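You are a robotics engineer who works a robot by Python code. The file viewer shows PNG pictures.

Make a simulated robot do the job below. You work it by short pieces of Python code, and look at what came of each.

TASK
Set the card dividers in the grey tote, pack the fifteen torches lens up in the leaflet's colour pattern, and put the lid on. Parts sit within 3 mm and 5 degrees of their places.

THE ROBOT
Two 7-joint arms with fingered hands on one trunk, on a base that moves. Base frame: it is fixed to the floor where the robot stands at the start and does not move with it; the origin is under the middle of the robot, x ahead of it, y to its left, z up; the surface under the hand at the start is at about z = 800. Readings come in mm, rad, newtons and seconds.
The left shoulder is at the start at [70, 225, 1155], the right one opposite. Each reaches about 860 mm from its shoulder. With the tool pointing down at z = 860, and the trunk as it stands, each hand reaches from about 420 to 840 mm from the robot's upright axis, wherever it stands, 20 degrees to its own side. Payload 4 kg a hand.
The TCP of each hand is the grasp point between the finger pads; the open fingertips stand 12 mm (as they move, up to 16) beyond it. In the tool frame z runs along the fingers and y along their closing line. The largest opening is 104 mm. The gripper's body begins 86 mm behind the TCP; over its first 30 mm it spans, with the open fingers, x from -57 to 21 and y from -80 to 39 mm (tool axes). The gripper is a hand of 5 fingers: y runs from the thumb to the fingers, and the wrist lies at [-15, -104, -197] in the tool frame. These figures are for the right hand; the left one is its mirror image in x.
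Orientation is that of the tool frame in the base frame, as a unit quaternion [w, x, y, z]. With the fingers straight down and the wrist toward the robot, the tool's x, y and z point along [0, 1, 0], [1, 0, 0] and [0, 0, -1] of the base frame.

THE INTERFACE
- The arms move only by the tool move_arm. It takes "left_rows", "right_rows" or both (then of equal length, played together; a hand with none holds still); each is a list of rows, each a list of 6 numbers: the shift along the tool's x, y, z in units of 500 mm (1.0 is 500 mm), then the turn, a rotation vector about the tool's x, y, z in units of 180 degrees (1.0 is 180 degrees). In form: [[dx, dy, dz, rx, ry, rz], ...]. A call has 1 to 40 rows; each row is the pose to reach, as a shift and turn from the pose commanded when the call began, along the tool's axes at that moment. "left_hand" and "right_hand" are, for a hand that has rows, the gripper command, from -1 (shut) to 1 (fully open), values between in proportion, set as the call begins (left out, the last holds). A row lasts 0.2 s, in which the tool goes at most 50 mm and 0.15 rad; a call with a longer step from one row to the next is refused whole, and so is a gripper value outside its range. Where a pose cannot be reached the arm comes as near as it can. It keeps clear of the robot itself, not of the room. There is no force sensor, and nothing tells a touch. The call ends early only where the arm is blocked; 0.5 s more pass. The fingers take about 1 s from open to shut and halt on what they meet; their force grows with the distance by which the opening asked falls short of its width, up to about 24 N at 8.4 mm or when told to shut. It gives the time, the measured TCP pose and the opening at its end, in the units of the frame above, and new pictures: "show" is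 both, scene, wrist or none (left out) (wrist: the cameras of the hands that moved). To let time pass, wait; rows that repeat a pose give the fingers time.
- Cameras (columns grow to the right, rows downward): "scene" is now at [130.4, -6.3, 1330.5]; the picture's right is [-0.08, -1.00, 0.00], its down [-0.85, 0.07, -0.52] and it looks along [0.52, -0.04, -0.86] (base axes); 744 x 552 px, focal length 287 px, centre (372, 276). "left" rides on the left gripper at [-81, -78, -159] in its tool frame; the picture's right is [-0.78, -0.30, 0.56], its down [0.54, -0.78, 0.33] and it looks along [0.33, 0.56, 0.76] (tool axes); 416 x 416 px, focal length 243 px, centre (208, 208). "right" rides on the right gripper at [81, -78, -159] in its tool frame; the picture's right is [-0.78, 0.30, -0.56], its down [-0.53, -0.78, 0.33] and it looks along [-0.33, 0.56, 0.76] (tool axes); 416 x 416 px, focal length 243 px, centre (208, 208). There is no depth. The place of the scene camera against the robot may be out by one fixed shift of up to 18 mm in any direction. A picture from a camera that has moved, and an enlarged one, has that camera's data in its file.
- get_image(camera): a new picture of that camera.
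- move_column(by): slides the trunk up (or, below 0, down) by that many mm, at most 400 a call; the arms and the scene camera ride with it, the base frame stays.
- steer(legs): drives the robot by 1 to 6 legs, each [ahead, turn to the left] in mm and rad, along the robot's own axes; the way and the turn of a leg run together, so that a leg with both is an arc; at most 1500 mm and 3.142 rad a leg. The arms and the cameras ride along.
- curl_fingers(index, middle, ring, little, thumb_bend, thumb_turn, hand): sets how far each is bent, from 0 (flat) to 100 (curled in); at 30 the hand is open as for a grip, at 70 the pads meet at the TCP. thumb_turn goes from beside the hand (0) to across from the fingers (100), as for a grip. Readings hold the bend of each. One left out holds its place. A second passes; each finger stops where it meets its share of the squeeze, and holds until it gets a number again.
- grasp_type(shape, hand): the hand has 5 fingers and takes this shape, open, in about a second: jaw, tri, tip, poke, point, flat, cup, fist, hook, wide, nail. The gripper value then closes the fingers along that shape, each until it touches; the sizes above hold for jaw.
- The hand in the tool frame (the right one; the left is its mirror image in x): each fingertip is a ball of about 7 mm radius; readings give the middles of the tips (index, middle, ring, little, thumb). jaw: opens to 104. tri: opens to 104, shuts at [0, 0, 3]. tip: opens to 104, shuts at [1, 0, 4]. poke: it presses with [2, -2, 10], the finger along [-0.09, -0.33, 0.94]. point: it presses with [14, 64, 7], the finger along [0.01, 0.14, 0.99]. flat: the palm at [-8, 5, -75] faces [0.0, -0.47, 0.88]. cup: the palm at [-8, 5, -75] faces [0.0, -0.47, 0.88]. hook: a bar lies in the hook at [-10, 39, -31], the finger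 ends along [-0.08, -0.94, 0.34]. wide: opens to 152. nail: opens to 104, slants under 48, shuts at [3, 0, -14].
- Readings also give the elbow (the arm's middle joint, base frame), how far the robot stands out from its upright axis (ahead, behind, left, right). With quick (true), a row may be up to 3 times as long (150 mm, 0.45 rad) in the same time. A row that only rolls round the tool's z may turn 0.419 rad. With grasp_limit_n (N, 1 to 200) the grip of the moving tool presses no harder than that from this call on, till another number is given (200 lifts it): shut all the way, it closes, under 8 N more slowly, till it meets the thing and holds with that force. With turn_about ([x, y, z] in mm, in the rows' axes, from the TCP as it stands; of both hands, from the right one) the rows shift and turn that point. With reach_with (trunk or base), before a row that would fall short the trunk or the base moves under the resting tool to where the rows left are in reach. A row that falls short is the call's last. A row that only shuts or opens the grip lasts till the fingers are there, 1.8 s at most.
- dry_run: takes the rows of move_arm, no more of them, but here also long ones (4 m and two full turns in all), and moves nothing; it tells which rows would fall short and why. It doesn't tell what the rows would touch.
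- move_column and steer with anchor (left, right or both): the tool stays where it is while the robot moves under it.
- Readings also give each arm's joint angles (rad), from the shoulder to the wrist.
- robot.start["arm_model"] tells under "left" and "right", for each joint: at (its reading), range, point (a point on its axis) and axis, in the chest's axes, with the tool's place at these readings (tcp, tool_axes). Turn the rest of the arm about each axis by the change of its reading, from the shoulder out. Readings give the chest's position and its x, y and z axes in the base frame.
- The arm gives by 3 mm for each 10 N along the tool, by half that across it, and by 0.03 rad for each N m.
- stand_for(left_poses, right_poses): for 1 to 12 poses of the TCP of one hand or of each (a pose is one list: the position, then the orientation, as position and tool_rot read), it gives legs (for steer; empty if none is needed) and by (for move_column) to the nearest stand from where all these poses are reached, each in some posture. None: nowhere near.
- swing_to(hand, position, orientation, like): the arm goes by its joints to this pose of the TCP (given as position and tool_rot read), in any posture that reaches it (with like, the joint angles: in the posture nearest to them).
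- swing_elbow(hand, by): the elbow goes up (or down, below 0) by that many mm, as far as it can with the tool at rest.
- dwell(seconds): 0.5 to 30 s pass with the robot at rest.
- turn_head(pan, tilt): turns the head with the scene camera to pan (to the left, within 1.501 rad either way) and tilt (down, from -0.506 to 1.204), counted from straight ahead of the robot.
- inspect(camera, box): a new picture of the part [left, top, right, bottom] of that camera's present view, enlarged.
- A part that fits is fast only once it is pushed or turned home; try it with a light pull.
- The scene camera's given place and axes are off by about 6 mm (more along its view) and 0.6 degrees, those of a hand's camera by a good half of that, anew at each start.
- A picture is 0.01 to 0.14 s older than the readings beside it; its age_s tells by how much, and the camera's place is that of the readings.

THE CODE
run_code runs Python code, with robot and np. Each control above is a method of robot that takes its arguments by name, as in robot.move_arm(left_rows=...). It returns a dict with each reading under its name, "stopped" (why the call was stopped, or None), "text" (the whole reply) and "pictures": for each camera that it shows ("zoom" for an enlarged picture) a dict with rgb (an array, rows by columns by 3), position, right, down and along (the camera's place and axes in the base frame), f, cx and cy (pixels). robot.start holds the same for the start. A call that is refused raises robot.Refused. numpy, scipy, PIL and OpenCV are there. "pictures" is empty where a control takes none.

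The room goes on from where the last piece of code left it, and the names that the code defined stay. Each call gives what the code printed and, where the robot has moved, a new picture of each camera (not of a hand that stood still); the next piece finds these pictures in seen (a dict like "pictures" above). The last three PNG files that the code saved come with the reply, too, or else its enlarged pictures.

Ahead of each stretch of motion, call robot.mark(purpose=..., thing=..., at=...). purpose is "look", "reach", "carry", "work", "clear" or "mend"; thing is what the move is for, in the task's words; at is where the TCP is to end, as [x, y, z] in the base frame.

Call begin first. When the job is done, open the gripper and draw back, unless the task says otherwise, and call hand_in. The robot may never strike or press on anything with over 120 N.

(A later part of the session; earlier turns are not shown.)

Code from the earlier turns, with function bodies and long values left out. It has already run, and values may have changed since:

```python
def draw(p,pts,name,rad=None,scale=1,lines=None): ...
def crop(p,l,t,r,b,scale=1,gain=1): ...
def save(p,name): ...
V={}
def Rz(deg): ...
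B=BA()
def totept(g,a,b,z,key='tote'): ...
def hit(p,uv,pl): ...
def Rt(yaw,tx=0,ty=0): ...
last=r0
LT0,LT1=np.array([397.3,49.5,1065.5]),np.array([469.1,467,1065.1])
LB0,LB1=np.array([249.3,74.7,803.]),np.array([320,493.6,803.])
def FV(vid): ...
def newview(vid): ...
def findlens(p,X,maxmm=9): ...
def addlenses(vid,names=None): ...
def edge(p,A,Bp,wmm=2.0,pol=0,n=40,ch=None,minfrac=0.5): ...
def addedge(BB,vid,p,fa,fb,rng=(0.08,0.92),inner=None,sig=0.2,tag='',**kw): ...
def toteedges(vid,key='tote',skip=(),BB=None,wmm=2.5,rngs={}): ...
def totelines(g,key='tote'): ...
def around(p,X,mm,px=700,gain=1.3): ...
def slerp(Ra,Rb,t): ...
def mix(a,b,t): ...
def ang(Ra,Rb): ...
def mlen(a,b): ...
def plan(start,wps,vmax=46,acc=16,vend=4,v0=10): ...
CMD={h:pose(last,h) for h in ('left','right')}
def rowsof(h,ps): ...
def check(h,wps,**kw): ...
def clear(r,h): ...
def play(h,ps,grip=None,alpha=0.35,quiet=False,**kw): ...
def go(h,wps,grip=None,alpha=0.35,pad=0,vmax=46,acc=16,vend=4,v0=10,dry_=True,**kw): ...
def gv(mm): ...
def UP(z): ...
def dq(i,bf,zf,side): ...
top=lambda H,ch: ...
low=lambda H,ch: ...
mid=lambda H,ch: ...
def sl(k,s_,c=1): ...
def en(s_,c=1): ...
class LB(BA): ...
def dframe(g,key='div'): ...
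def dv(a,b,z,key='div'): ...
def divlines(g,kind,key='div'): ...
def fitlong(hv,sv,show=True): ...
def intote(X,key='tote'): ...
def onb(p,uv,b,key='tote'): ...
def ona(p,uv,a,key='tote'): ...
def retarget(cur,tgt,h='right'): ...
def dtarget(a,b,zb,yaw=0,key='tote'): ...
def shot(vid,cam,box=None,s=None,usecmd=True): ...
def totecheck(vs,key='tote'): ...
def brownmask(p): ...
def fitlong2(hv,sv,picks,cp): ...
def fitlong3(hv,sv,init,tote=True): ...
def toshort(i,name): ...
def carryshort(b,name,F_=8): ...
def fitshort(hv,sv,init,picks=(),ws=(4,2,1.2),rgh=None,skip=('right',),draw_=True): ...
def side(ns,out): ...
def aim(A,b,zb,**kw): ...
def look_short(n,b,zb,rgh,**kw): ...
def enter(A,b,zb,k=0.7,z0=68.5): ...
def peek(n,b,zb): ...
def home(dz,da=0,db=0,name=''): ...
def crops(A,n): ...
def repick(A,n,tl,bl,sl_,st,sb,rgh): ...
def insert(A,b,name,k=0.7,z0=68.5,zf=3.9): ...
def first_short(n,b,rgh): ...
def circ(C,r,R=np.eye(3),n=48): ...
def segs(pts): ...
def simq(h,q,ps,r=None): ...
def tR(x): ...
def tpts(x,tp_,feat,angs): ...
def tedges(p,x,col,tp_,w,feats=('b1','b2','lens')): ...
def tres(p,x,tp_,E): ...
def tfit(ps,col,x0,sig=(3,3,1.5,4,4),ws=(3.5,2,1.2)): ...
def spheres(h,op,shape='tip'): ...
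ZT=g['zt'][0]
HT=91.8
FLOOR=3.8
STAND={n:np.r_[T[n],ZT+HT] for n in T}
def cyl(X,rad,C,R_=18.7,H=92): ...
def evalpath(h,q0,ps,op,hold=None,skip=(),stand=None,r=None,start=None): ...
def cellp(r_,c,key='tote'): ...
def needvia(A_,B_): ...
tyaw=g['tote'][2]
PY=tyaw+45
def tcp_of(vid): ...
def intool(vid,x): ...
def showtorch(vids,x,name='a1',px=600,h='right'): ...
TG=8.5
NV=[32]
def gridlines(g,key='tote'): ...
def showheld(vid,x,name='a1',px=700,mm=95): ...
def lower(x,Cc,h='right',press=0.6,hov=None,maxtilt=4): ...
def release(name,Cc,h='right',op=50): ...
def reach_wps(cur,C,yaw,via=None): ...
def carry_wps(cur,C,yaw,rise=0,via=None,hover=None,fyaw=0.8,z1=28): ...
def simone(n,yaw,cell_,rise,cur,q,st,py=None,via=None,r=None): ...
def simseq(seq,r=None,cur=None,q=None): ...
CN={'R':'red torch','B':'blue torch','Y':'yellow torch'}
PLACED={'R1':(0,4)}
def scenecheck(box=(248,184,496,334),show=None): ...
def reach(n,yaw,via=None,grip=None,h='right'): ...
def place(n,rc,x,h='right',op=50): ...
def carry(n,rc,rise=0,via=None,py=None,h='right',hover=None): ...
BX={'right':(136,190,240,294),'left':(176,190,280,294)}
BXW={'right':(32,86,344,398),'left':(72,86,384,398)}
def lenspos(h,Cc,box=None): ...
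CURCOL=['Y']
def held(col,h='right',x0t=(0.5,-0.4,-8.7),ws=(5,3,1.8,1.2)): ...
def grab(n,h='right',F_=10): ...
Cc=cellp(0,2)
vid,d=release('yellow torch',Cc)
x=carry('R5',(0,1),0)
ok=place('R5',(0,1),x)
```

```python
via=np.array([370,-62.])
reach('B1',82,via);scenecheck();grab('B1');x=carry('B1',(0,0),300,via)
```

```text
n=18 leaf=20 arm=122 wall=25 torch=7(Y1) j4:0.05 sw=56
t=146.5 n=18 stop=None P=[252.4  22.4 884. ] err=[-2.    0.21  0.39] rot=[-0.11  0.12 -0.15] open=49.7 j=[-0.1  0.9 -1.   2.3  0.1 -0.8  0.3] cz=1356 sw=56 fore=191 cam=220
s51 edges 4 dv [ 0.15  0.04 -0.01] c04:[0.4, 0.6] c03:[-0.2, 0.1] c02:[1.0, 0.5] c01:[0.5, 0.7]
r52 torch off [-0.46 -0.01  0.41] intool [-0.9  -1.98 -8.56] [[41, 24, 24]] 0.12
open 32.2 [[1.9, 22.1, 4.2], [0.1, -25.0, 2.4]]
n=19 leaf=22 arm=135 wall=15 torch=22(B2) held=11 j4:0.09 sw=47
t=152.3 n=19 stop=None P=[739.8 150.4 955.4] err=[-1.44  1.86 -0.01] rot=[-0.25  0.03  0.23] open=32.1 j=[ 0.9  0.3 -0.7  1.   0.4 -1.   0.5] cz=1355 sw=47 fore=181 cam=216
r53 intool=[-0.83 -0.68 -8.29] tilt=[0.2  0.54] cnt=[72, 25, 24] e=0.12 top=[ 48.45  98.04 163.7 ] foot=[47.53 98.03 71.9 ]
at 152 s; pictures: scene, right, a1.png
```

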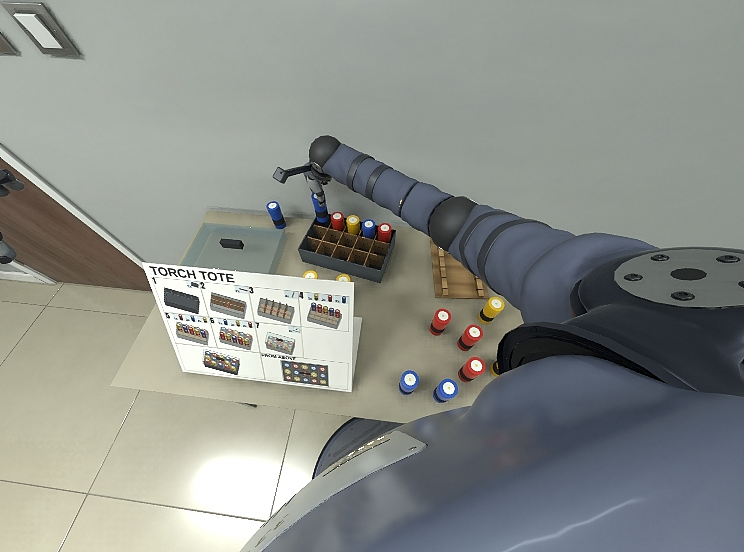

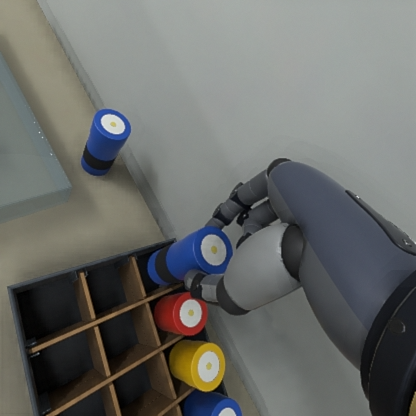

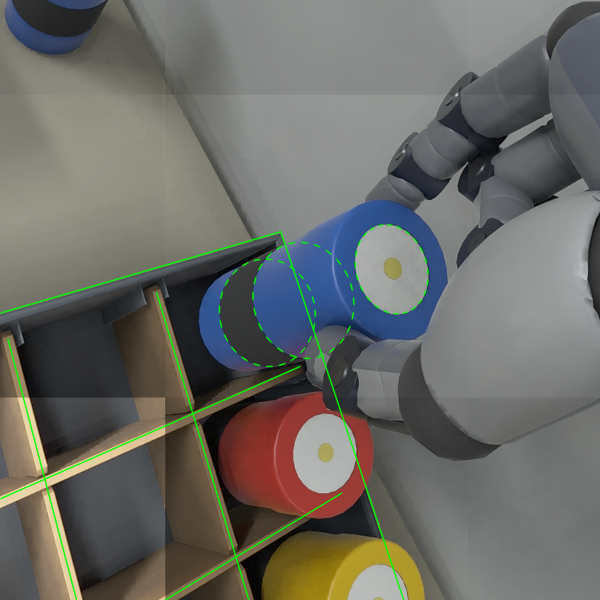

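```python
c_=around(FV('r53'),x[:3]-tR(x)[:,2]*50,95,600,1.4);P,R=tcp_of('r53')
for nm,uv in [('DIP',(402,155)),('PIP',(455,94))]:
    for xx in (6,7.5,9): print(nm,(hit(c_,uv,(P+R[:,0]*xx,R[:,0]))-P)@R)
print(last['right_fingertips'][0])
assert place('B1',(0,0),x)
reach('Y4',120);scenecheck();grab('Y4');x=carry('Y4',(1,0),0)
```

```text
DIP [ 6.   34.16 -5.  ]
DIP [ 7.5  31.89 -8.03]
DIP [  9.    29.62 -11.07]
PIP [  6.    48.21 -23.96]
PIP [  7.5   45.66 -26.62]
PIP [  9.    43.11 -29.28]
[-0.2, 21.5, 4.8]
t=154.0 n=6 stop=None P=[741.9 148.9 887.7] err=[ 0.16 -0.28  0.99] rot=[ 0.07 -0.01  0.25] open=32.1 j=[ 0.8  0.3 -0.8  0.8  0.4 -0.8  0.5] cz=1355 sw=45 fore=150 cam=212
r54 lens off (a,b) [ 0.07 -0.38] intool [-0.6  -0.93 -8.76] [72, 14, 0]
t=155.5 n=1 stop=None P=[741.9 148.8 887.7] err=[ 0.16 -0.38  0.99] rot=[ 0.07 -0.01  0.25] open=50.2 j=[ 0.8  0.3 -0.8  0.8  0.4 -0.8  0.5] cz=1355 sw=45 fore=150 cam=212
[[-0.1, 32.6, 3.6], [-0.3, -34.4, 3.2]]
r55 lens off (a,b) [-0.08  0.  ] intool [-0.1  -0.72 -8.66] [72, 15, 0]
n=18 leaf=57 arm=95 wall=15 torch=8(R5) j2:0.69 sw=55
t=159.7 n=18 stop=None P=[520.8 175.8 885.7] err=[-0.63  2.38  2.09] rot=[ 0.14 -0.08 -0.2 ] open=50.3 j=[ 0.7  0.4 -0.9  1.1  1.4 -1.2 -1.2] cz=1357 sw=56 fore=141 cam=90
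s56 edges 2 dv [ 0.1  -0.01 -0.02] 
r57 torch off [-1.42 -0.69  0.51] intool [ 2.2  -2.43 -7.62] [[68, 25, 25]] 0.12
centre by [ 1.9  -1.63  0.88]
open 32.3 [[0.9, 22.8, 4.4], [-0.6, -24.2, 2.6]]
n=20 leaf=61 arm=100 wall=63 torch=40(Y5) held=12 j6:0.73 sw=49
t=166.1 n=20 stop=None P=[696.  166.3 953.8] err=[ 0.74 -0.02 -1.61] rot=[-0.06 -0.1   0.07] open=32.2 j=[ 0.8  0.4 -0.8  1.2  0.4 -1.1  0.7] cz=1357 sw=48 fore=160 cam=171
r58 intool=[ 1.06 -0.53 -9.34] tilt=[0.15 0.08] cnt=[72, 26, 26] e=0.13 top=[ -0.78  99.05 163.33] foot=[-0.99 99.24 71.53]
at 166 s; pictures: scene, right, a1.png
```

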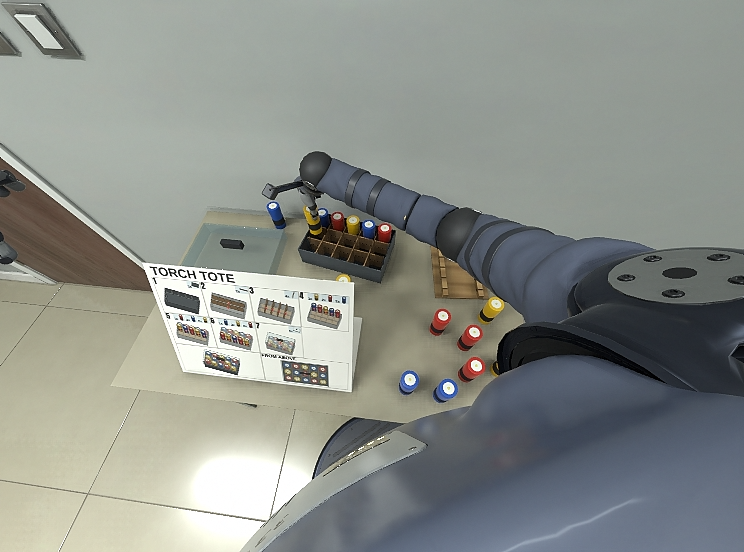

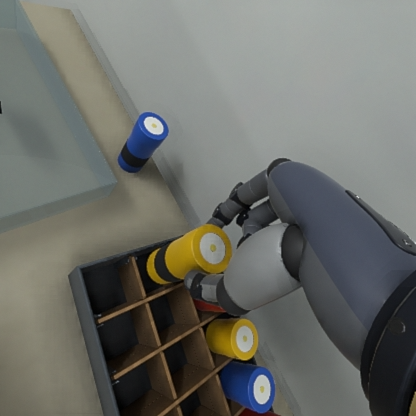

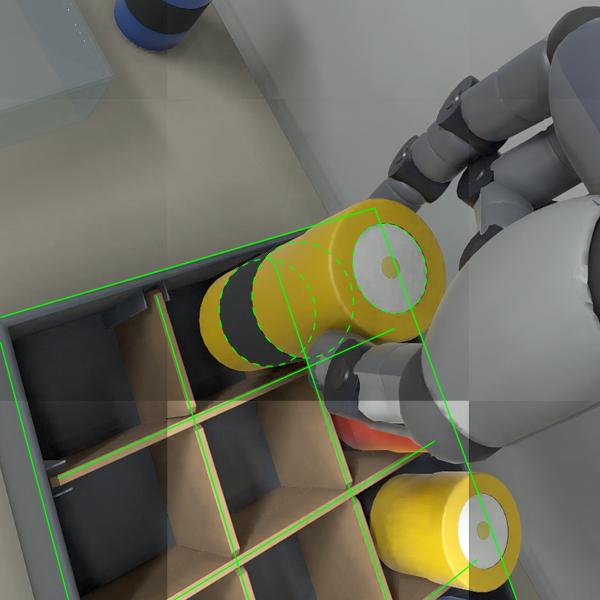

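```python
def release(name,Cc,h='right',op=44.5):
    P,R=CMD[h];robot.mark(purpose='clear',thing=name,at=[float(x) for x in P+UP(26)])
    ps=[(P,R)]*3+[(P+UP(z),R) for z in (4,14,26)]
    r=play(h,ps,grip=gv(op),alpha=0.3);print([r[h+'_fingertips'][i] for i in (0,4)])
    return lenspos(h,Cc,box=(125,195,229,299) if h=='right' else (187,195,291,299))
def place(n,rc,x,h='right',op=44.5):
    Cc=cellp(*rc);r=lower(x,Cc,h);assert not r['stopped']
    vid,d=lenspos(h,Cc);showheld(vid,np.r_[Cc,0,0],'a2',px=420,mm=45)
    if d is None or np.linalg.norm(d)>2.2: print('CHECK before release');return False
    vid,d=release(CN[n[0]],Cc,h,op);STAND[n]=Cc;PLACED[n]=rc;return d is not None and np.linalg.norm(d)<2.2
def reach_wps(cur,C,yaw,via=None):
    P,R=cur;Rg=Rt(yaw);zc=ZT+HT+40;G=C-UP(TG)-Rg@[0.3,-1.2,0];w=[(np.r_[P[:2],max(zc+12,P[2]+20)],R,20)]
    v=via if via is not None else needvia(P,G)
    if v is not None:
        f=np.linalg.norm(v-P[:2])/(np.linalg.norm(v-P[:2])+np.linalg.norm(v-G[:2]));w.append((np.r_[v,zc+14],slerp(R,Rg,min(1,f)),70))
    return w+[(np.r_[G[:2],zc],Rg,22),(G+UP(24),Rg),(G,Rg,0,14)]
def spheres(h,op,shape='tip'):
    hw=op/2
    S=[(0,hw+7,4,7),(0,hw+16.5,-8.5,8.5),(0,hw*0.6+35,-28,10),(5,28,-75,13),(0,-hw-8,3,8.5),(0,-hw-13,-18,10),(0,-hw*0.6-27,-47,13),(0,-35,-85,22),
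       (-12,18,-42,22),(-32,15,-50,20),(-15,0,-100,38),(-15,-40,-125,40),(-15,-71,-153,41),(-15,-104,-197,43),(85,-84,-168,24),(45,-82,-160,16)]
    S=np.array(S,float)
    if h=='left': S[:,0]*=-1
    return S
ok=place('Y4',(1,0),x);print(ok)
for yaw in (70,90,110):
    simseq([('B2',yaw,(1,1),290)]);print('   ',check('right',reach_wps(CMD['right'],STAND['B2'],yaw),vend=3))
```

```text
t=167.7 n=6 stop=None P=[695.  166.2 887.1] err=[-1.03  0.8   0.58] rot=[0.11 0.01 0.05] open=32.2 j=[ 0.8  0.3 -0.8  1.   0.3 -0.9  0.7] cz=1356 sw=50 fore=135 cam=165
r59 lens off (a,b) [-0.82  0.  ] intool [ 1.22 -0.69 -9.65] [72, 14, 0]
t=170.1 n=6 stop=None P=[694.8 164.6 913.4] err=[-1.23 -0.8   0.88] rot=[ 0.15 -0.14  0.05] open=43.2 j=[ 0.8  0.3 -0.8  1.1  0.4 -1.   0.7] cz=1356 sw=50 fore=146 cam=163
[[1.0, 28.5, 4.2], [-0.3, -30.1, 2.5]]
r60 lens off (a,b) [-1.41  0.15] intool [ 2.74 -0.1  16.59] [72, 15, 0]
True
B2(70,290)->c11: n=17 leaf=24 arm=90 wall=66 torch=16(B1) j4:0.01 sw=99 || n=19 leaf=64 arm=105 wall=76 torch=8(Y4) held=12 j4:0.06 sw=52
    (17, 'every row is in reach')
B2(90,290)->c11: n=17 leaf=28 arm=102 wall=66 torch=16(B1) j4:0.06 sw=105 || n=19 leaf=60 arm=106 wall=76 torch=8(Y4) held=12 j4:0.10 sw=53
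    (17, 'every row is in reach')
B2(110,290)->c11: n=17 leaf=33 arm=106 wall=66 torch=16(B1) j4:0.11 sw=102 || n=19 leaf=56 arm=107 wall=76 torch=8(Y4) held=12 j4:0.16 sw=54
    (17, 'every row is in reach')
at 170 s; pictures: scene, right, a2.png
```

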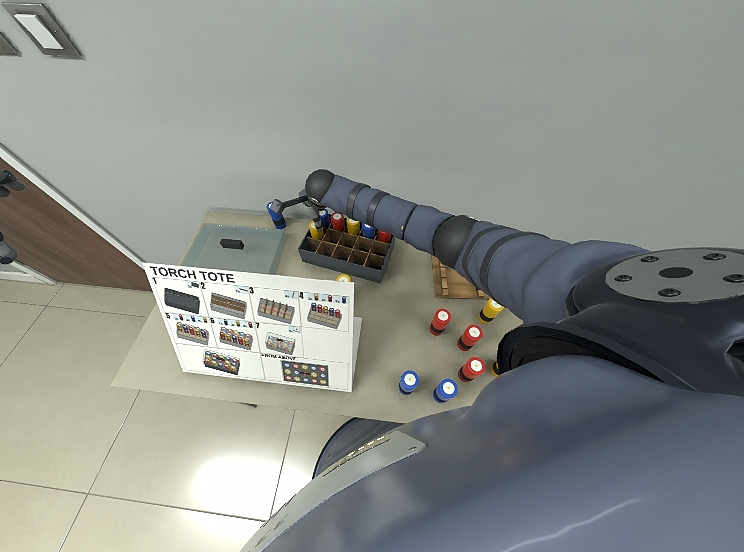

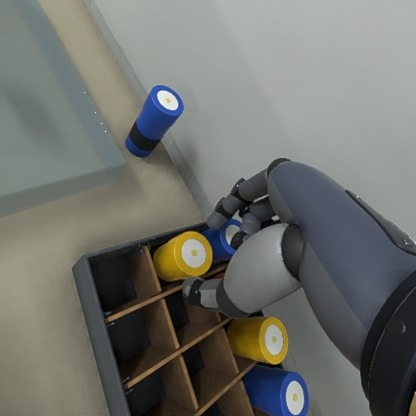

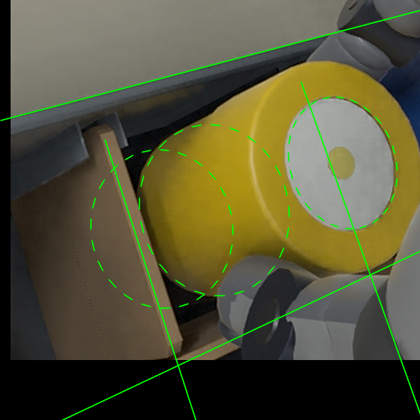

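```python
reach('B2',95,grip=gv(52));scenecheck();grab('B2');x=carry('B2',(1,1),290)
```

```text
n=17 leaf=29 arm=105 wall=66 torch=16(B1) j4:0.07 sw=105
t=173.9 n=17 stop=None P=[251.5 -54.6 883.6] err=[-0.91  0.38 -0.01] rot=[ 0.11  0.12 -0.07] open=50.3 j=[-0.1  1.2 -1.1  2.3  0.3 -0.5  0.1] cz=1357 sw=104 fore=239 cam=268
s61 edges 3 dv [0.12 0.08 0.08] c04:[0.3, 0.6] c03:[-0.2, 0.1] c02:[1.0, 0.4] c01:[0.5, 0.6] c00:[1.1, 1.4] c10:[-0.7, 0.0]
r62 torch off [-0.19  0.56  0.28] intool [-0.55 -1.17 -9.04] [[29, 22, 23]] 0.12
open 31.5 [[1.7, 22.0, 4.1], [-0.2, -26.6, 3.0]]
n=17 leaf=59 arm=131 wall=76 torch=28(B3) held=12 j4:0.12 sw=53
t=179.3 n=17 stop=None P=[676.2 120.8 956.5] err=[-1.32  0.37  1.09] rot=[0.   0.   0.07] open=31.7 j=[ 0.7  0.5 -0.8  1.4  0.4 -1.1  0.7] cz=1357 sw=53 fore=175 cam=161
r63 intool=[-1.98 -0.42 -9.31] tilt=[0.12 0.62] cnt=[72, 26, 26] e=0.14 top=[  0.28  47.5  164.69] foot=[-0.71 47.31 72.89]
at 179 s; pictures: scene, right, a1.png
```

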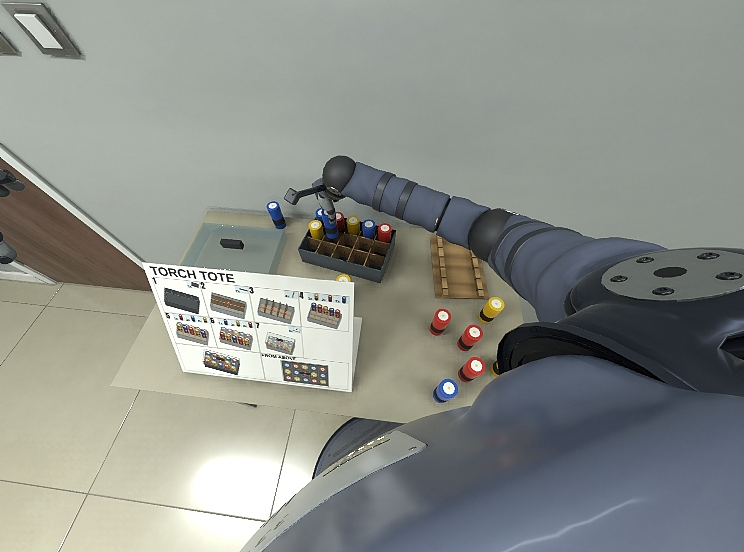

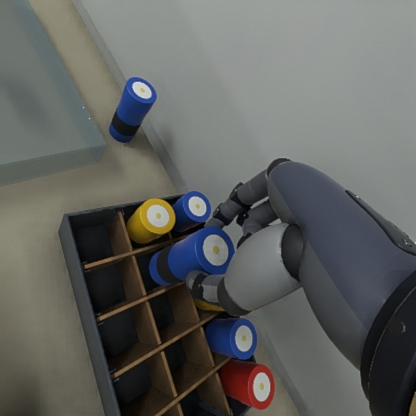

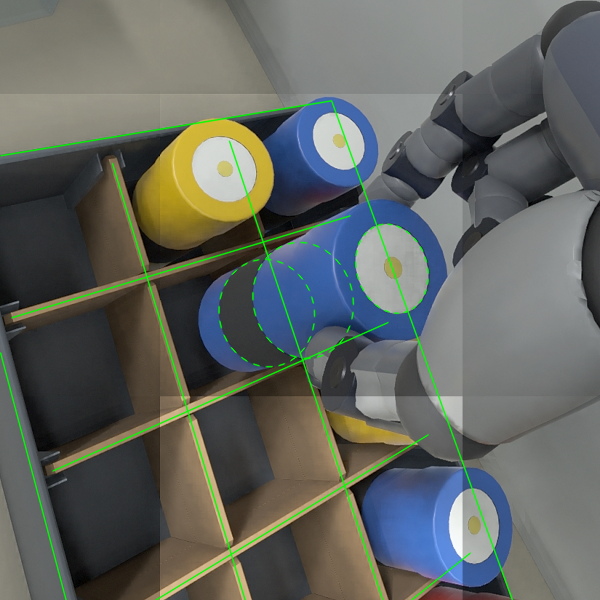

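```python
ok=place('B2',(1,1),x);print(ok)
vid='r'+str(NV[0]);NV[0]+=1;shot(vid,'right',[104,104,312,312]);p=FV(vid)
for n in ('B1','Y4','B2'):
    Cc=cellp(*PLACED[n]);xx,c,e=tfit([p],n[0],np.r_[Cc,0,0],sig=(4,4,0.15,1,1),ws=(3,2,1.2));print(n,(Rz(-tyaw)@(xx[:3]-Cc))[:2],c)
for yaw in (24,50):
    simseq([('R2',yaw,(1,2),170)]);print('   ',check('right',reach_wps(CMD['right'],STAND['R2'],yaw),vend=3))
```

```text
t=180.9 n=6 stop=None P=[677.3 122.5 886.8] err=[-0.2   0.26  0.7 ] rot=[0.15 0.05 0.11] open=30.8 j=[ 0.7  0.5 -0.8  1.2  0.3 -0.9  0.7] cz=1357 sw=53 fore=148 cam=154
r64 lens off (a,b) [0.27 0.16] intool [-1.73 -0.59 -9.51] [72, 12, 0]
t=183.4 n=6 stop=None P=[678.9 121.6 911.5] err=[ 1.4  -0.64 -0.6 ] rot=[ 0.09 -0.05  0.05] open=43.8 j=[ 0.7  0.5 -0.8  1.3  0.4 -1.   0.7] cz=1357 sw=53 fore=156 cam=154
[[0.1, 29.2, 4.7], [0.1, -30.9, 3.5]]
r65 lens off (a,b) [1.05 0.02] intool [-1.17 -0.62 15.86] [72, 16, 0]
True
B1 [1.01 0.37] [[49, 0, 0]]
Y4 [-0.85 -0.97] [[72, 16, 4]]
B2 [1.04 0.04] [[72, 16, 0]]
R2(24,170)->c12: n=14 leaf=28 arm=98 wall=76 torch=15(Y4) j4:0.13 sw=123 || n=16 leaf=83 arm=119 wall=86 torch=8(B2) held=12 j4:0.16 sw=56
    (14, 'every row is in reach')
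R2(50,170)->c12: n=14 leaf=37 arm=113 wall=76 torch=15(Y4) j4:0.22 sw=134 || n=16 leaf=93 arm=119 wall=86 torch=8(B2) held=12 j4:0.23 sw=56
    (14, 'every row is in reach')
at 183 s; pictures: scene, right, a2.png
```

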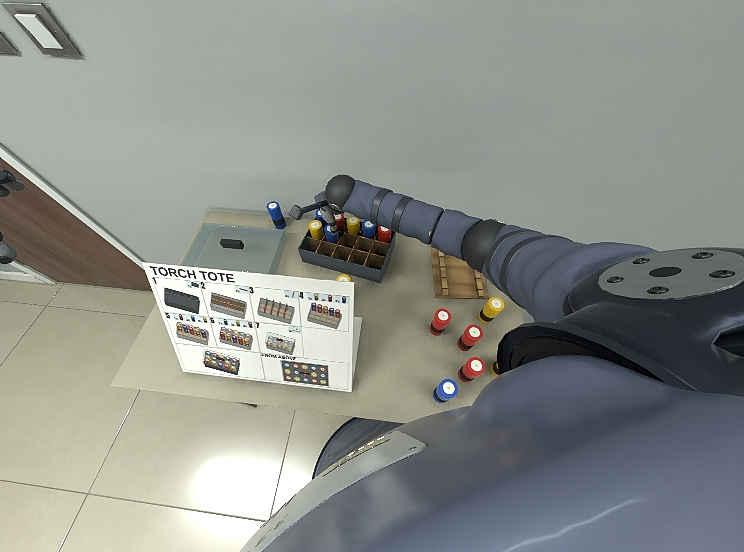

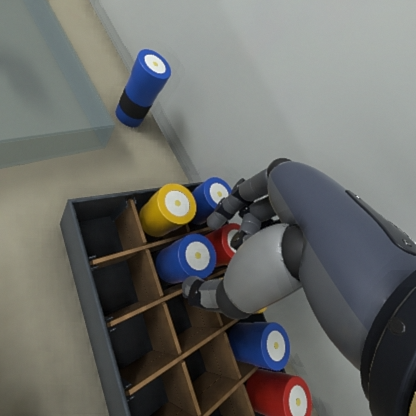

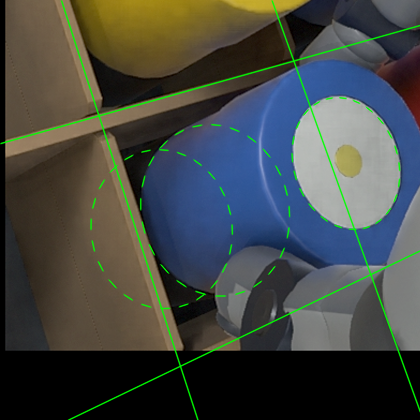

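```python
reach('R2',35,grip=gv(52));scenecheck();grab('R2');x=carry('R2',(1,2),170)
```

```text
n=14 leaf=32 arm=104 wall=77 torch=15(Y4) j4:0.17 sw=130
t=186.7 n=14 stop=None P=[ 395.1 -151.4  885.1] err=[0.64 1.2  1.49] rot=[0.21 0.15 0.08] open=51.4 j=[-0.4  1.4 -0.7  2.2 -0.4 -0.7  1.6] cz=1356 sw=130 fore=286 cam=205
s67 edges 3 dv [0.07 0.02 0.06] c04:[0.3, 0.6] c03:[-0.3, 0.1] c02:[1.0, 0.5] c01:[0.5, 0.6] c00:[1.1, 1.4] c10:[-0.7, 0.1] c11:[1.3, 1.1]
r68 torch off [-0.16  0.85  0.02] intool [ 0.47 -1.95 -7.46] [[72, 25, 25]] 0.11
open 34.2 [[-0.1, 20.6, 3.6], [-0.2, -26.1, 3.4]]
n=14 leaf=88 arm=141 wall=86 torch=26(R3) held=12 j4:0.18 sw=56
t=191.5 n=14 stop=None P=[659.5  74.1 955. ] err=[-0.27 -0.45 -0.41] rot=[-0.03 -0.25 -0.18] open=33.6 j=[ 0.6  0.7 -0.8  1.6  0.4 -1.1  0.7] cz=1356 sw=57 fore=184 cam=152
r69 intool=[ 0.3  -0.77 -7.82] tilt=[-0.63  0.1 ] cnt=[72, 25, 25] e=0.12 top=[ -0.31  -0.58 162.53] foot=[-0.1  -1.59 70.73]
at 191 s; pictures: scene, right, a1.png
```

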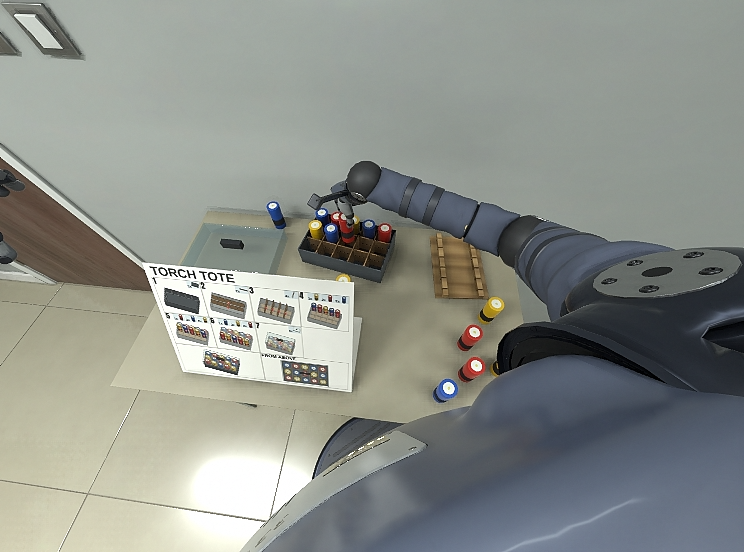

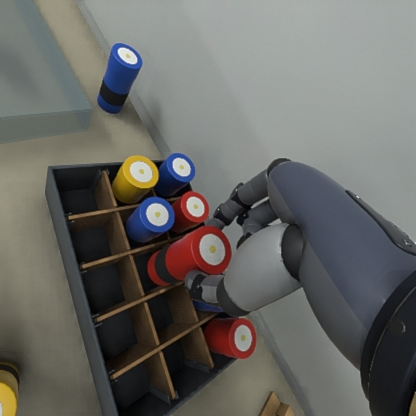

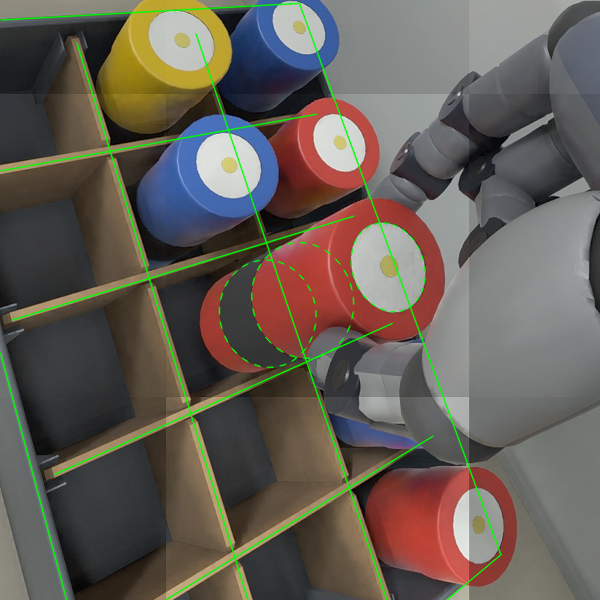

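```python
def packfit(vids,names=None,verbose=True):
    A=LB(vids);A.add('fl',[FLOOR],1.0);names=names or list(PLACED)
    for n in names: A.add('p'+n,[0,0],3.0)
    def pp(n):
        r_,c=PLACED[n];return lambda g: totept(A.const,(1-r_)*49.3+g['p'+n][0],(2-c)*49.2+g['p'+n][1],g['fl'][0]+HT)
    import io,contextlib
    for it,w in enumerate((2.5,1.5)):
        A.obs=[]
        for v in vids:
            with contextlib.redirect_stdout(io.StringIO()): toteedges(v,BB=A,wmm=w)
            p=A.fix(V[v],V[v]['cam'],v)
            for n in names:
                if V[v].get('have') is not None and n not in V[v]['have']: continue
                o=findlens(p,pp(n)(A.g()),5)
                if o: A.ob(v,p,o,pp(n),0.15,n)
        A.solve(it==1 and verbose)
    ga=A.g();print('floor',ga['fl'],A.sd['fl'],{v:sum(o[0]==v for o in A.obs) for v in vids})
    for r_ in range(3): print('  '.join(f"{n}:{np.round(ga['p'+n],1).tolist()}" for n in sorted(names,key=lambda n:PLACED[n]) if PLACED[n][0]==r_))
    return A
V['r63']['have']=['R1','B4','Y1','R5','B1','Y4'];V['r53']['have']=['R1','B4','Y1','R5'];V['r42']['have']=['R1','B4']
A=packfit(['s67','r69','r63','r53','r42'])
```

```text
rms 0.10972844581599886
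floor [4.27] [0.41] {'s67': 13, 'r69': 11, 'r63': 8, 'r53': 4, 'r42': 8}
B1:[0.7, 1.2]  R5:[0.1, 0.5]  Y1:[0.5, 0.3]  B4:[-0.5, 0.1]  R1:[-0.0, 0.7]
Y4:[-1.0, -0.1]  B2:[1.0, 1.0]
at 191 s; pictures: none, as the robot has not moved
```

```python
FLOOR=4.2
for n,rc in PLACED.items(): STAND[n]=cellp(*rc)
assert place('R2',(1,2),x)
reach('Y5',115,grip=gv(52));scenecheck();grab('Y5');x=carry('Y5',(1,3),0)
```

```text
t=193.2 n=6 stop=None P=[661.7  74.9 888.6] err=[ 1.51 -0.    0.46] rot=[ 0.21 -0.21 -0.12] open=33.6 j=[ 0.6  0.6 -0.8  1.4  0.4 -1.   0.7] cz=1356 sw=56 fore=164 cam=147
r70 lens off (a,b) [-0.2   0.25] intool [ 0.34 -0.83 -8.34] [72, 16, 0]
t=195.5 n=6 stop=None P=[661.5  74.3 911.8] err=[ 1.31 -0.6  -2.34] rot=[ 0.02 -0.09 -0.12] open=45.1 j=[ 0.6  0.6 -0.8  1.5  0.4 -1.   0.8] cz=1354 sw=58 fore=170 cam=146
[[-0.7, 28.9, 3.1], [0.0, -30.4, 2.9]]
r71 lens off (a,b) [0.17 0.53] intool [ 0.26 -1.43 16.32] [72, 21, 1]
n=16 leaf=63 arm=128 wall=85 torch=17(Y1) j4:0.89 sw=71
t=199.1 n=16 stop=None P=[504.6  86.1 883.2] err=[-0.38 -1.34 -0.41] rot=[-0.25  0.06 -0.04] open=50.9 j=[ 0.7  0.7 -1.   1.4  1.5 -1.  -1.1] cz=1356 sw=71 fore=171 cam=98
s72 edges 3 dv [ 0.13 -0.05 -0.08] c04:[-0.0, 0.6] c01:[0.1, 0.5] c00:[0.7, 1.2] c10:[-1.0, -0.1] c11:[1.0, 1.0]
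r73 torch off [-1.71 -0.41  0.06] intool [ 1.31 -0.29 -8.81] [[53, 25, 25]] 0.12
open 32.9 [[0.4, 23.0, 4.6], [0.2, -25.1, 3.7]]
n=19 leaf=68 arm=130 wall=96 torch=51(R2) held=12 j4:0.70 sw=67
t=204.9 n=19 stop=None P=[641.7  29.4 955.1] err=[-0.32  0.74 -0.71] rot=[ 0.1  -0.06  0.23] open=33.2 j=[ 0.6  0.8 -0.8  1.7  0.5 -1.1  0.8] cz=1356 sw=67 fore=193 cam=143
r74 intool=[ 2.33 -0.41 -8.55] tilt=[-0.64 -0.57] cnt=[72, 25, 25] e=0.14 top=[ -2.37 -47.3  163.67] foot=[ -1.16 -47.92  71.88]
at 205 s; pictures: scene, right, a2.png, a1.png
```

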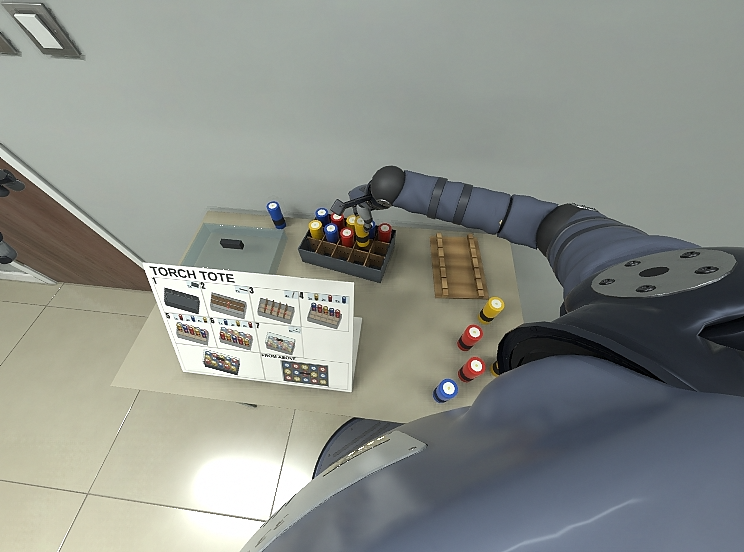

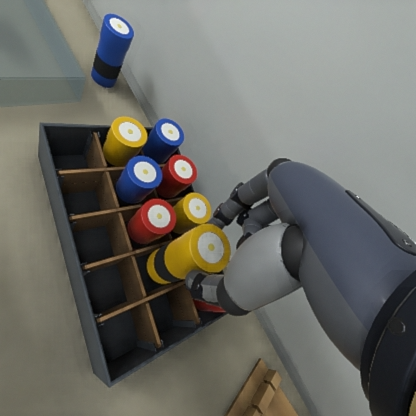

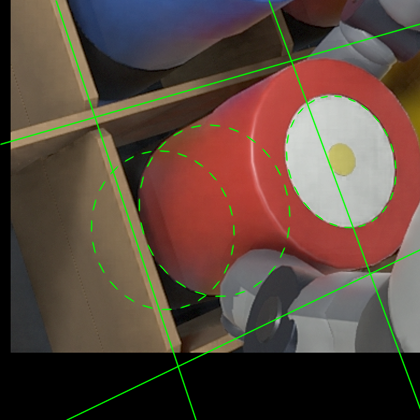

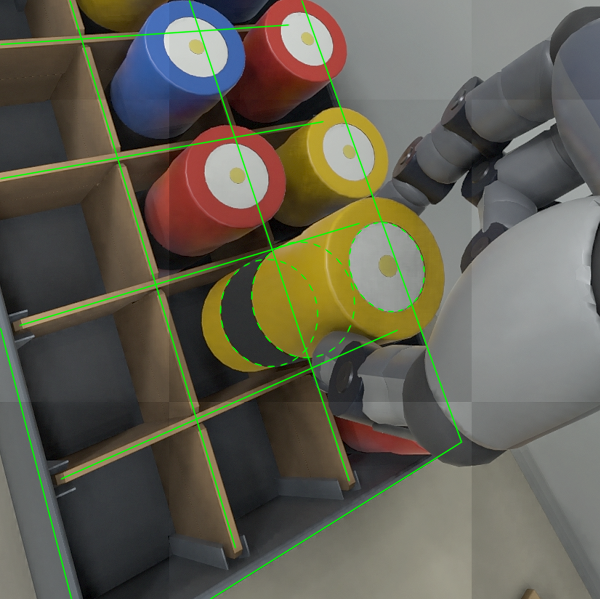

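```python
ok=place('Y5',(1,3),x);print(ok)
for yaw in (90,105,120):
    simseq([('B3',yaw,(1,4),290)]);print('   ',check('right',reach_wps(CMD['right'],STAND['B3'],yaw),vend=3))
```

```text
t=206.5 n=6 stop=None P=[643.3  27.5 887.8] err=[-0.05  1.12  0.55] rot=[-0.07 -0.25  0.05] open=33.2 j=[ 0.5  0.8 -0.9  1.5  0.4 -0.9  0.8] cz=1356 sw=68 fore=178 cam=139
r75 lens off (a,b) [0.2 0.4] intool [ 2.28 -0.33 -8.41] [72, 25, 0]
t=208.7 n=6 stop=None P=[643.   26.6 913.4] err=[-0.35  0.22  0.15] rot=[-0.04 -0.41  0.05] open=43.5 j=[ 0.6  0.8 -0.9  1.6  0.5 -1.   0.8] cz=1355 sw=68 fore=182 cam=137
[[-0.5, 29.3, 3.7], [0.2, -29.7, 2.8]]
r76 lens off (a,b) [ 1.41 -0.87] intool [ 0.69  0.05 16.9 ] [72, 25, 2]
True
B3(90,290)->c14: n=15 leaf=50 arm=135 wall=93 torch=15(B4) j4:0.06 sw=159 || n=17 leaf=94 arm=143 wall=105 torch=8(Y5) held=12 j4:0.09 sw=72
    (15, 'every row is in reach')
B3(105,290)->c14: n=15 leaf=54 arm=139 wall=93 torch=15(B4) j4:0.09 sw=148 || n=18 leaf=93 arm=143 wall=105 torch=8(Y5) held=12 j4:0.12 sw=75
    (15, 'every row is in reach')
B3(120,290)->c14: n=17 leaf=58 arm=142 wall=93 torch=15(B4) j4:0.11 sw=137 || n=20 leaf=91 arm=143 wall=105 torch=8(Y5) held=12 j4:0.16 sw=79
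    (17, 'every row is in reach')
at 209 s; pictures: scene, right, a2.png
```

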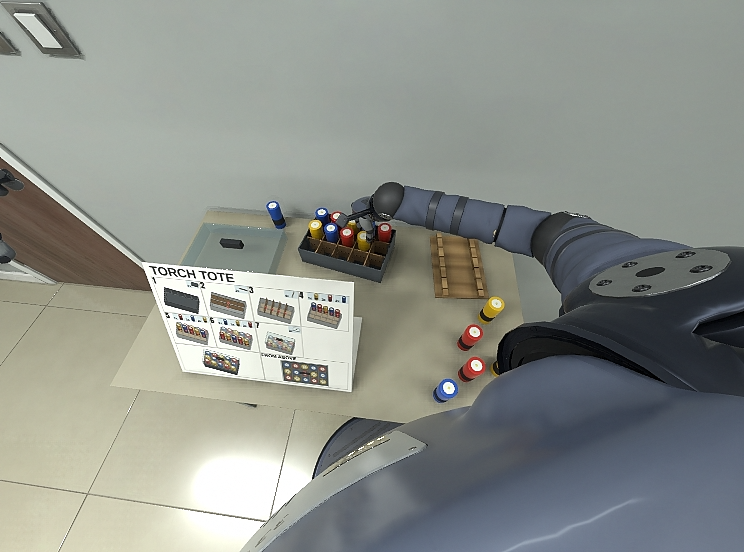

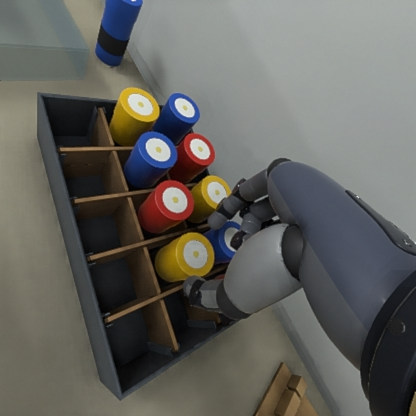

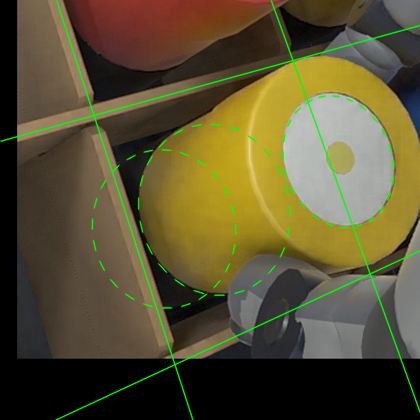

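```python
reach('B3',100,grip=gv(52));scenecheck();grab('B3');x=carry('B3',(1,4),290)
```

```text
n=15 leaf=53 arm=137 wall=94 torch=15(B4) j4:0.08 sw=152
t=212.1 n=15 stop=None P=[ 230.9 -134.9  883.7] err=[ 0.41 -0.99  0.09] rot=[0.   0.   0.21] open=50.6 j=[-0.2  1.5 -1.2  2.3 -0.1 -0.2  0.4] cz=1355 sw=151 fore=313 cam=344
s77 edges 3 dv [0.08 0.02 0.04] c04:[-0.0, 0.5] c03:[-0.6, 0.0] c02:[0.6, 0.3] c01:[0.1, 0.4] c00:[0.7, 1.2] c10:[-1.0, -0.2] c11:[1.0, 0.9] c12:[0.3, 0.4] c13:[1.9, -0.6]
r78 torch off [-0.6   0.45 -0.29] intool [ 0.81  0.37 -8.31] [[50, 22, 21]] 0.11
open 31.7 [[1.0, 23.4, 3.5], [-0.6, -25.0, 2.7]]
n=16 leaf=94 arm=162 wall=105 torch=27(R4) held=12 j4:0.11 sw=72
t=217.3 n=16 stop=None P=[624.2 -15.9 957.9] err=[-0.07  1.33  2.09] rot=[-0.16 -0.03  0.39] open=31.5 j=[ 0.5  1.  -0.8  1.8  0.5 -1.   0.9] cz=1357 sw=74 fore=204 cam=135
r79 intool=[ 1.04 -0.24 -7.62] tilt=[-0.63 -0.81] cnt=[72, 25, 23] e=0.12 top=[ -1.32 -97.   164.61] foot=[  0.26 -97.47  72.83]
at 217 s; pictures: scene, right, a1.png
```

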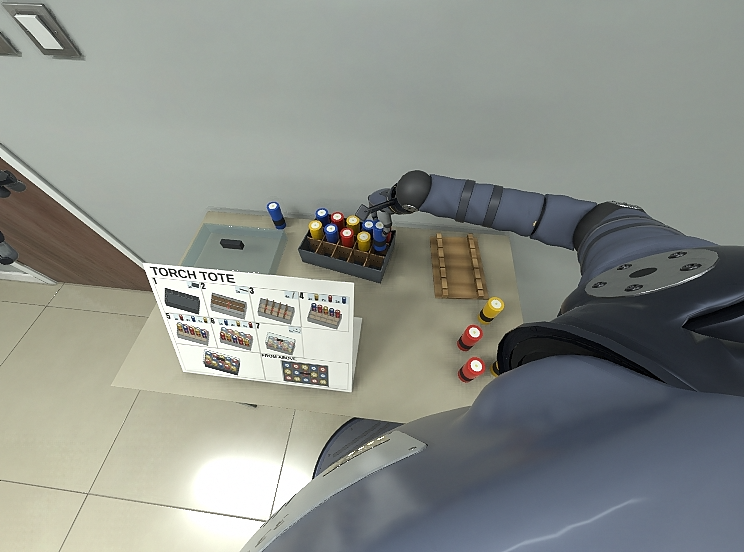

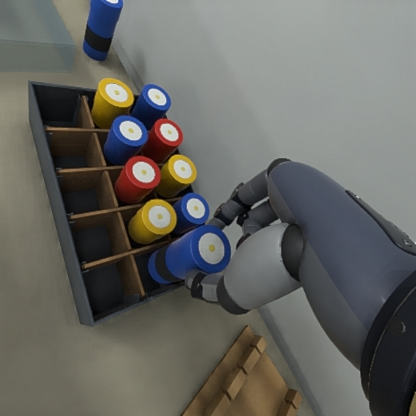

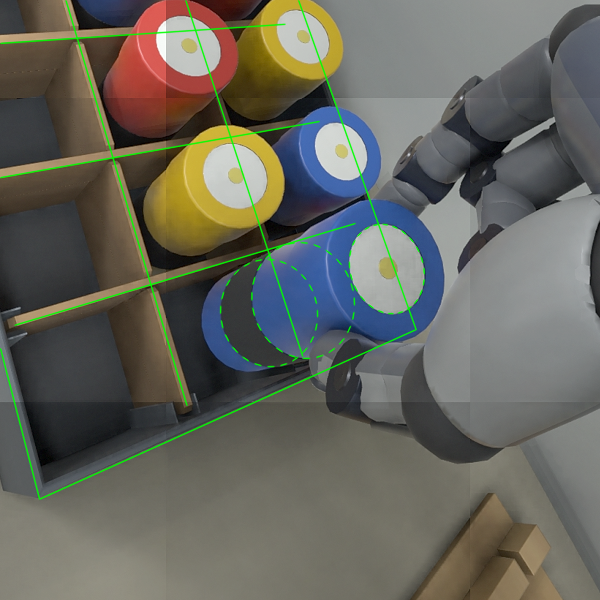

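```python
def lower(x,Cc,h='right',press=0.6):
    tl=np.hypot(x[3],x[4]);assert tl<2.5,tl
    foot=x[:3]-tR(x)[:,2]*HT;P,R=CMD[h];d=Cc-UP(HT)-foot;z0=-d[2];Q=P+d
    EXP[0]=(Rz(-B.g()['tote'][2])@(x[:3]-foot))[:2]
    return go(h,[(Q+UP(z0-9),R,0,9),(Q+UP(8),R,0,20),(Q-UP(press),R,0,6)],alpha=0,v0=5,acc=9,vend=3)
EXP=[np.zeros(2)]
def place(n,rc,x,h='right',op=44.5):
    Cc=cellp(*rc);r=lower(x,Cc,h);assert not r['stopped']
    vid,d=lenspos(h,Cc);showheld(vid,np.r_[Cc,0,0],'a2',px=320,mm=45);print('expected',EXP[0])
    if d is None or np.linalg.norm(d-EXP[0])>2.2: print('CHECK before release');return False
    vid,d=release(CN[n[0]],Cc,h,op);STAND[n]=Cc;PLACED[n]=rc;return d is not None and np.linalg.norm(d)<2.2
ok=place('B3',(1,4),x);print(ok)
for seq in ([('R3',50,(2,0),230),('Y2',30,(2,1),200),('R4',105,(2,3),260),('Y3',95,(2,4),260)],[('Y2',24,(2,4),170),('R3',60,(2,3),210),('Y3',110,(2,1),290),('R4',100,(2,0),290)]):
    simseq(seq);print()
```

```text
t=218.8 n=6 stop=None P=[624.9 -17.6 889.4] err=[ 1.23 -0.07  2.09] rot=[0.06 0.01 0.25] open=31.0 j=[ 0.4  0.9 -0.9  1.7  0.4 -0.9  0.9] cz=1355 sw=74 fore=187 cam=127
r80 lens off (a,b) [-0.   -0.19] intool [ 0.35 -0.26 -7.93] [72, 15, 0]
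expected [-1.58  0.47]
t=221.2 n=6 stop=None P=[624.5 -17.3 912.8] err=[ 0.83  0.23 -0.51] rot=[-0.01 -0.08  0.25] open=44.2 j=[ 0.4  0.9 -0.8  1.7  0.5 -0.9  0.9] cz=1355 sw=74 fore=190 cam=125
[[-0.4, 29.0, 3.9], [0.3, -30.0, 1.9]]
r81 lens off (a,b) [ 2.6  -0.62] intool [-2.07  1.19 16.77] [72, 23, 0]
False
R3(50,230)->c20: n=12 leaf=79 arm=153 wall=105 torch=17(Y5) j4:0.20 sw=166 || n=19 leaf=79 arm=65 wall=115 torch=8(Y4) held=12 j4:0.14 sw=51
Y2(30,200)->c21: n=17 leaf=40 arm=71 wall=114 torch=9(Y4) j4:0.30 sw=166 || n=19 leaf=75 arm=67 wall=124 torch=8(R3) held=12 j4:0.21 sw=47
R4(105,260)->c23: n=16 leaf=23 arm=72 wall=124 torch=4(Y4) j4:0.22 sw=163 || n=18 leaf=55 arm=84 wall=144 torch=8(Y5) held=12 j4:0.19 sw=77
Y3(95,260)->c24: n=16 leaf=40 arm=87 wall=143 torch=4(R2) j3:0.04 sw=158 || n=17 leaf=46 arm=99 wall=154 torch=8(R4) held=12 j3:0.14 sw=64

Y2(24,170)->c24: n=12 leaf=91 arm=153 wall=105 torch=17(R1) j4:0.31 sw=165 || n=15 leaf=46 arm=99 wall=154 torch=8(B3) held=12 j4:0.19 sw=64
R3(60,210)->c23: n=12 leaf=46 arm=102 wall=153 torch=4(Y5) j4:0.23 sw=165 || n=16 leaf=55 arm=84 wall=144 torch=8(Y5) held=10 j4:0.18 sw=52
Y3(110,290)->c21: n=16 leaf=41 arm=88 wall=143 torch=4(R2) j4:0.32 sw=170 || n=20 leaf=75 arm=97 wall=124 torch=8(B2) held=12 j1:-0.55 sw=124
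R4(100,290)->c20: n=16 leaf=22 arm=89 wall=124 torch=4(Y4) j1:-0.50 sw=157 || n=20 leaf=60 arm=106 wall=115 torch=8(Y4) held=10 j1:-0.48 sw=139
at 221 s; pictures: scene, right, a2.png
```

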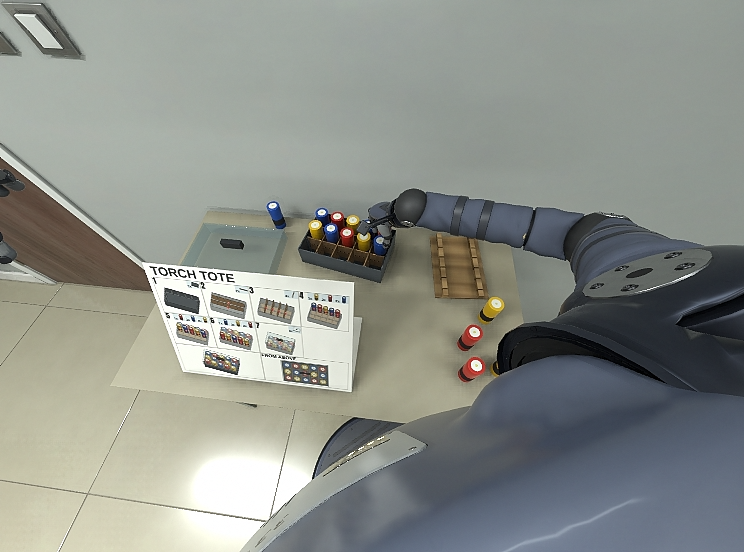

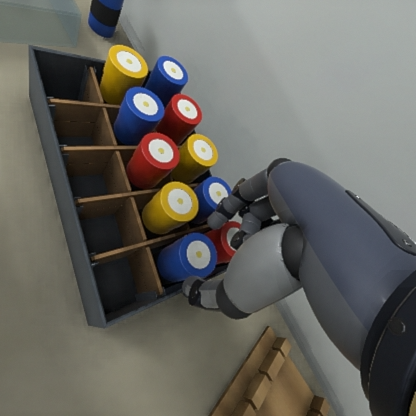

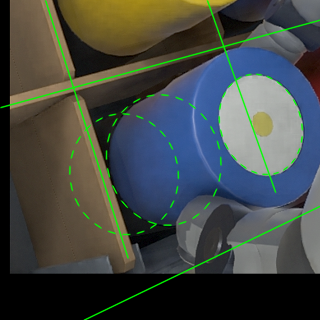

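```python
shot('r82','right',[0,0,312,416]);shot('s82','scene',[248,184,496,334]);NV[0]=83
V['s77']['have']=[n for n in PLACED if n!='B3'];V['r79']['have']=V['s77']['have']
A=packfit(['s77','r79','r82','s82'])
p=A.fix(V['r82'],'right','r82');Cc=cellp(1,4)
xx,c,e=tfit([p],'B',np.r_[Cc,0,0],sig=(4,4,0.15,3,3),ws=(4,2,1.2));print(Rz(-tyaw)@(xx[:3]-Cc),xx[3:],c,A.g()['v_r82'])
draw(around(p,Cc-UP(20),70,700,1.4),[Cc],'a1',lines=gridlines(B.g())+segs(circ(Cc,11.8))[::2])
```

```text
rms 0.0894358119395592
floor [4.24] [0.45] {'s77': 15, 'r79': 12, 'r82': 14, 's82': 12}
B1:[0.7, 1.1]  R5:[0.1, 0.4]  Y1:[0.6, 0.3]  B4:[-0.6, 0.1]  R1:[-0.1, 0.5]
Y4:[-1.1, -0.2]  B2:[1.0, 0.9]  R2:[0.3, 0.4]  Y5:[1.9, -0.5]  B3:[2.1, -0.5]

[ 2.12 -0.55 -0.01] [-0.02 -0.15] [[72, 23, 0]] [-0.27 -0.05 -0.59  0.   -0.38  0.15]
at 221 s; pictures: a1.png
```

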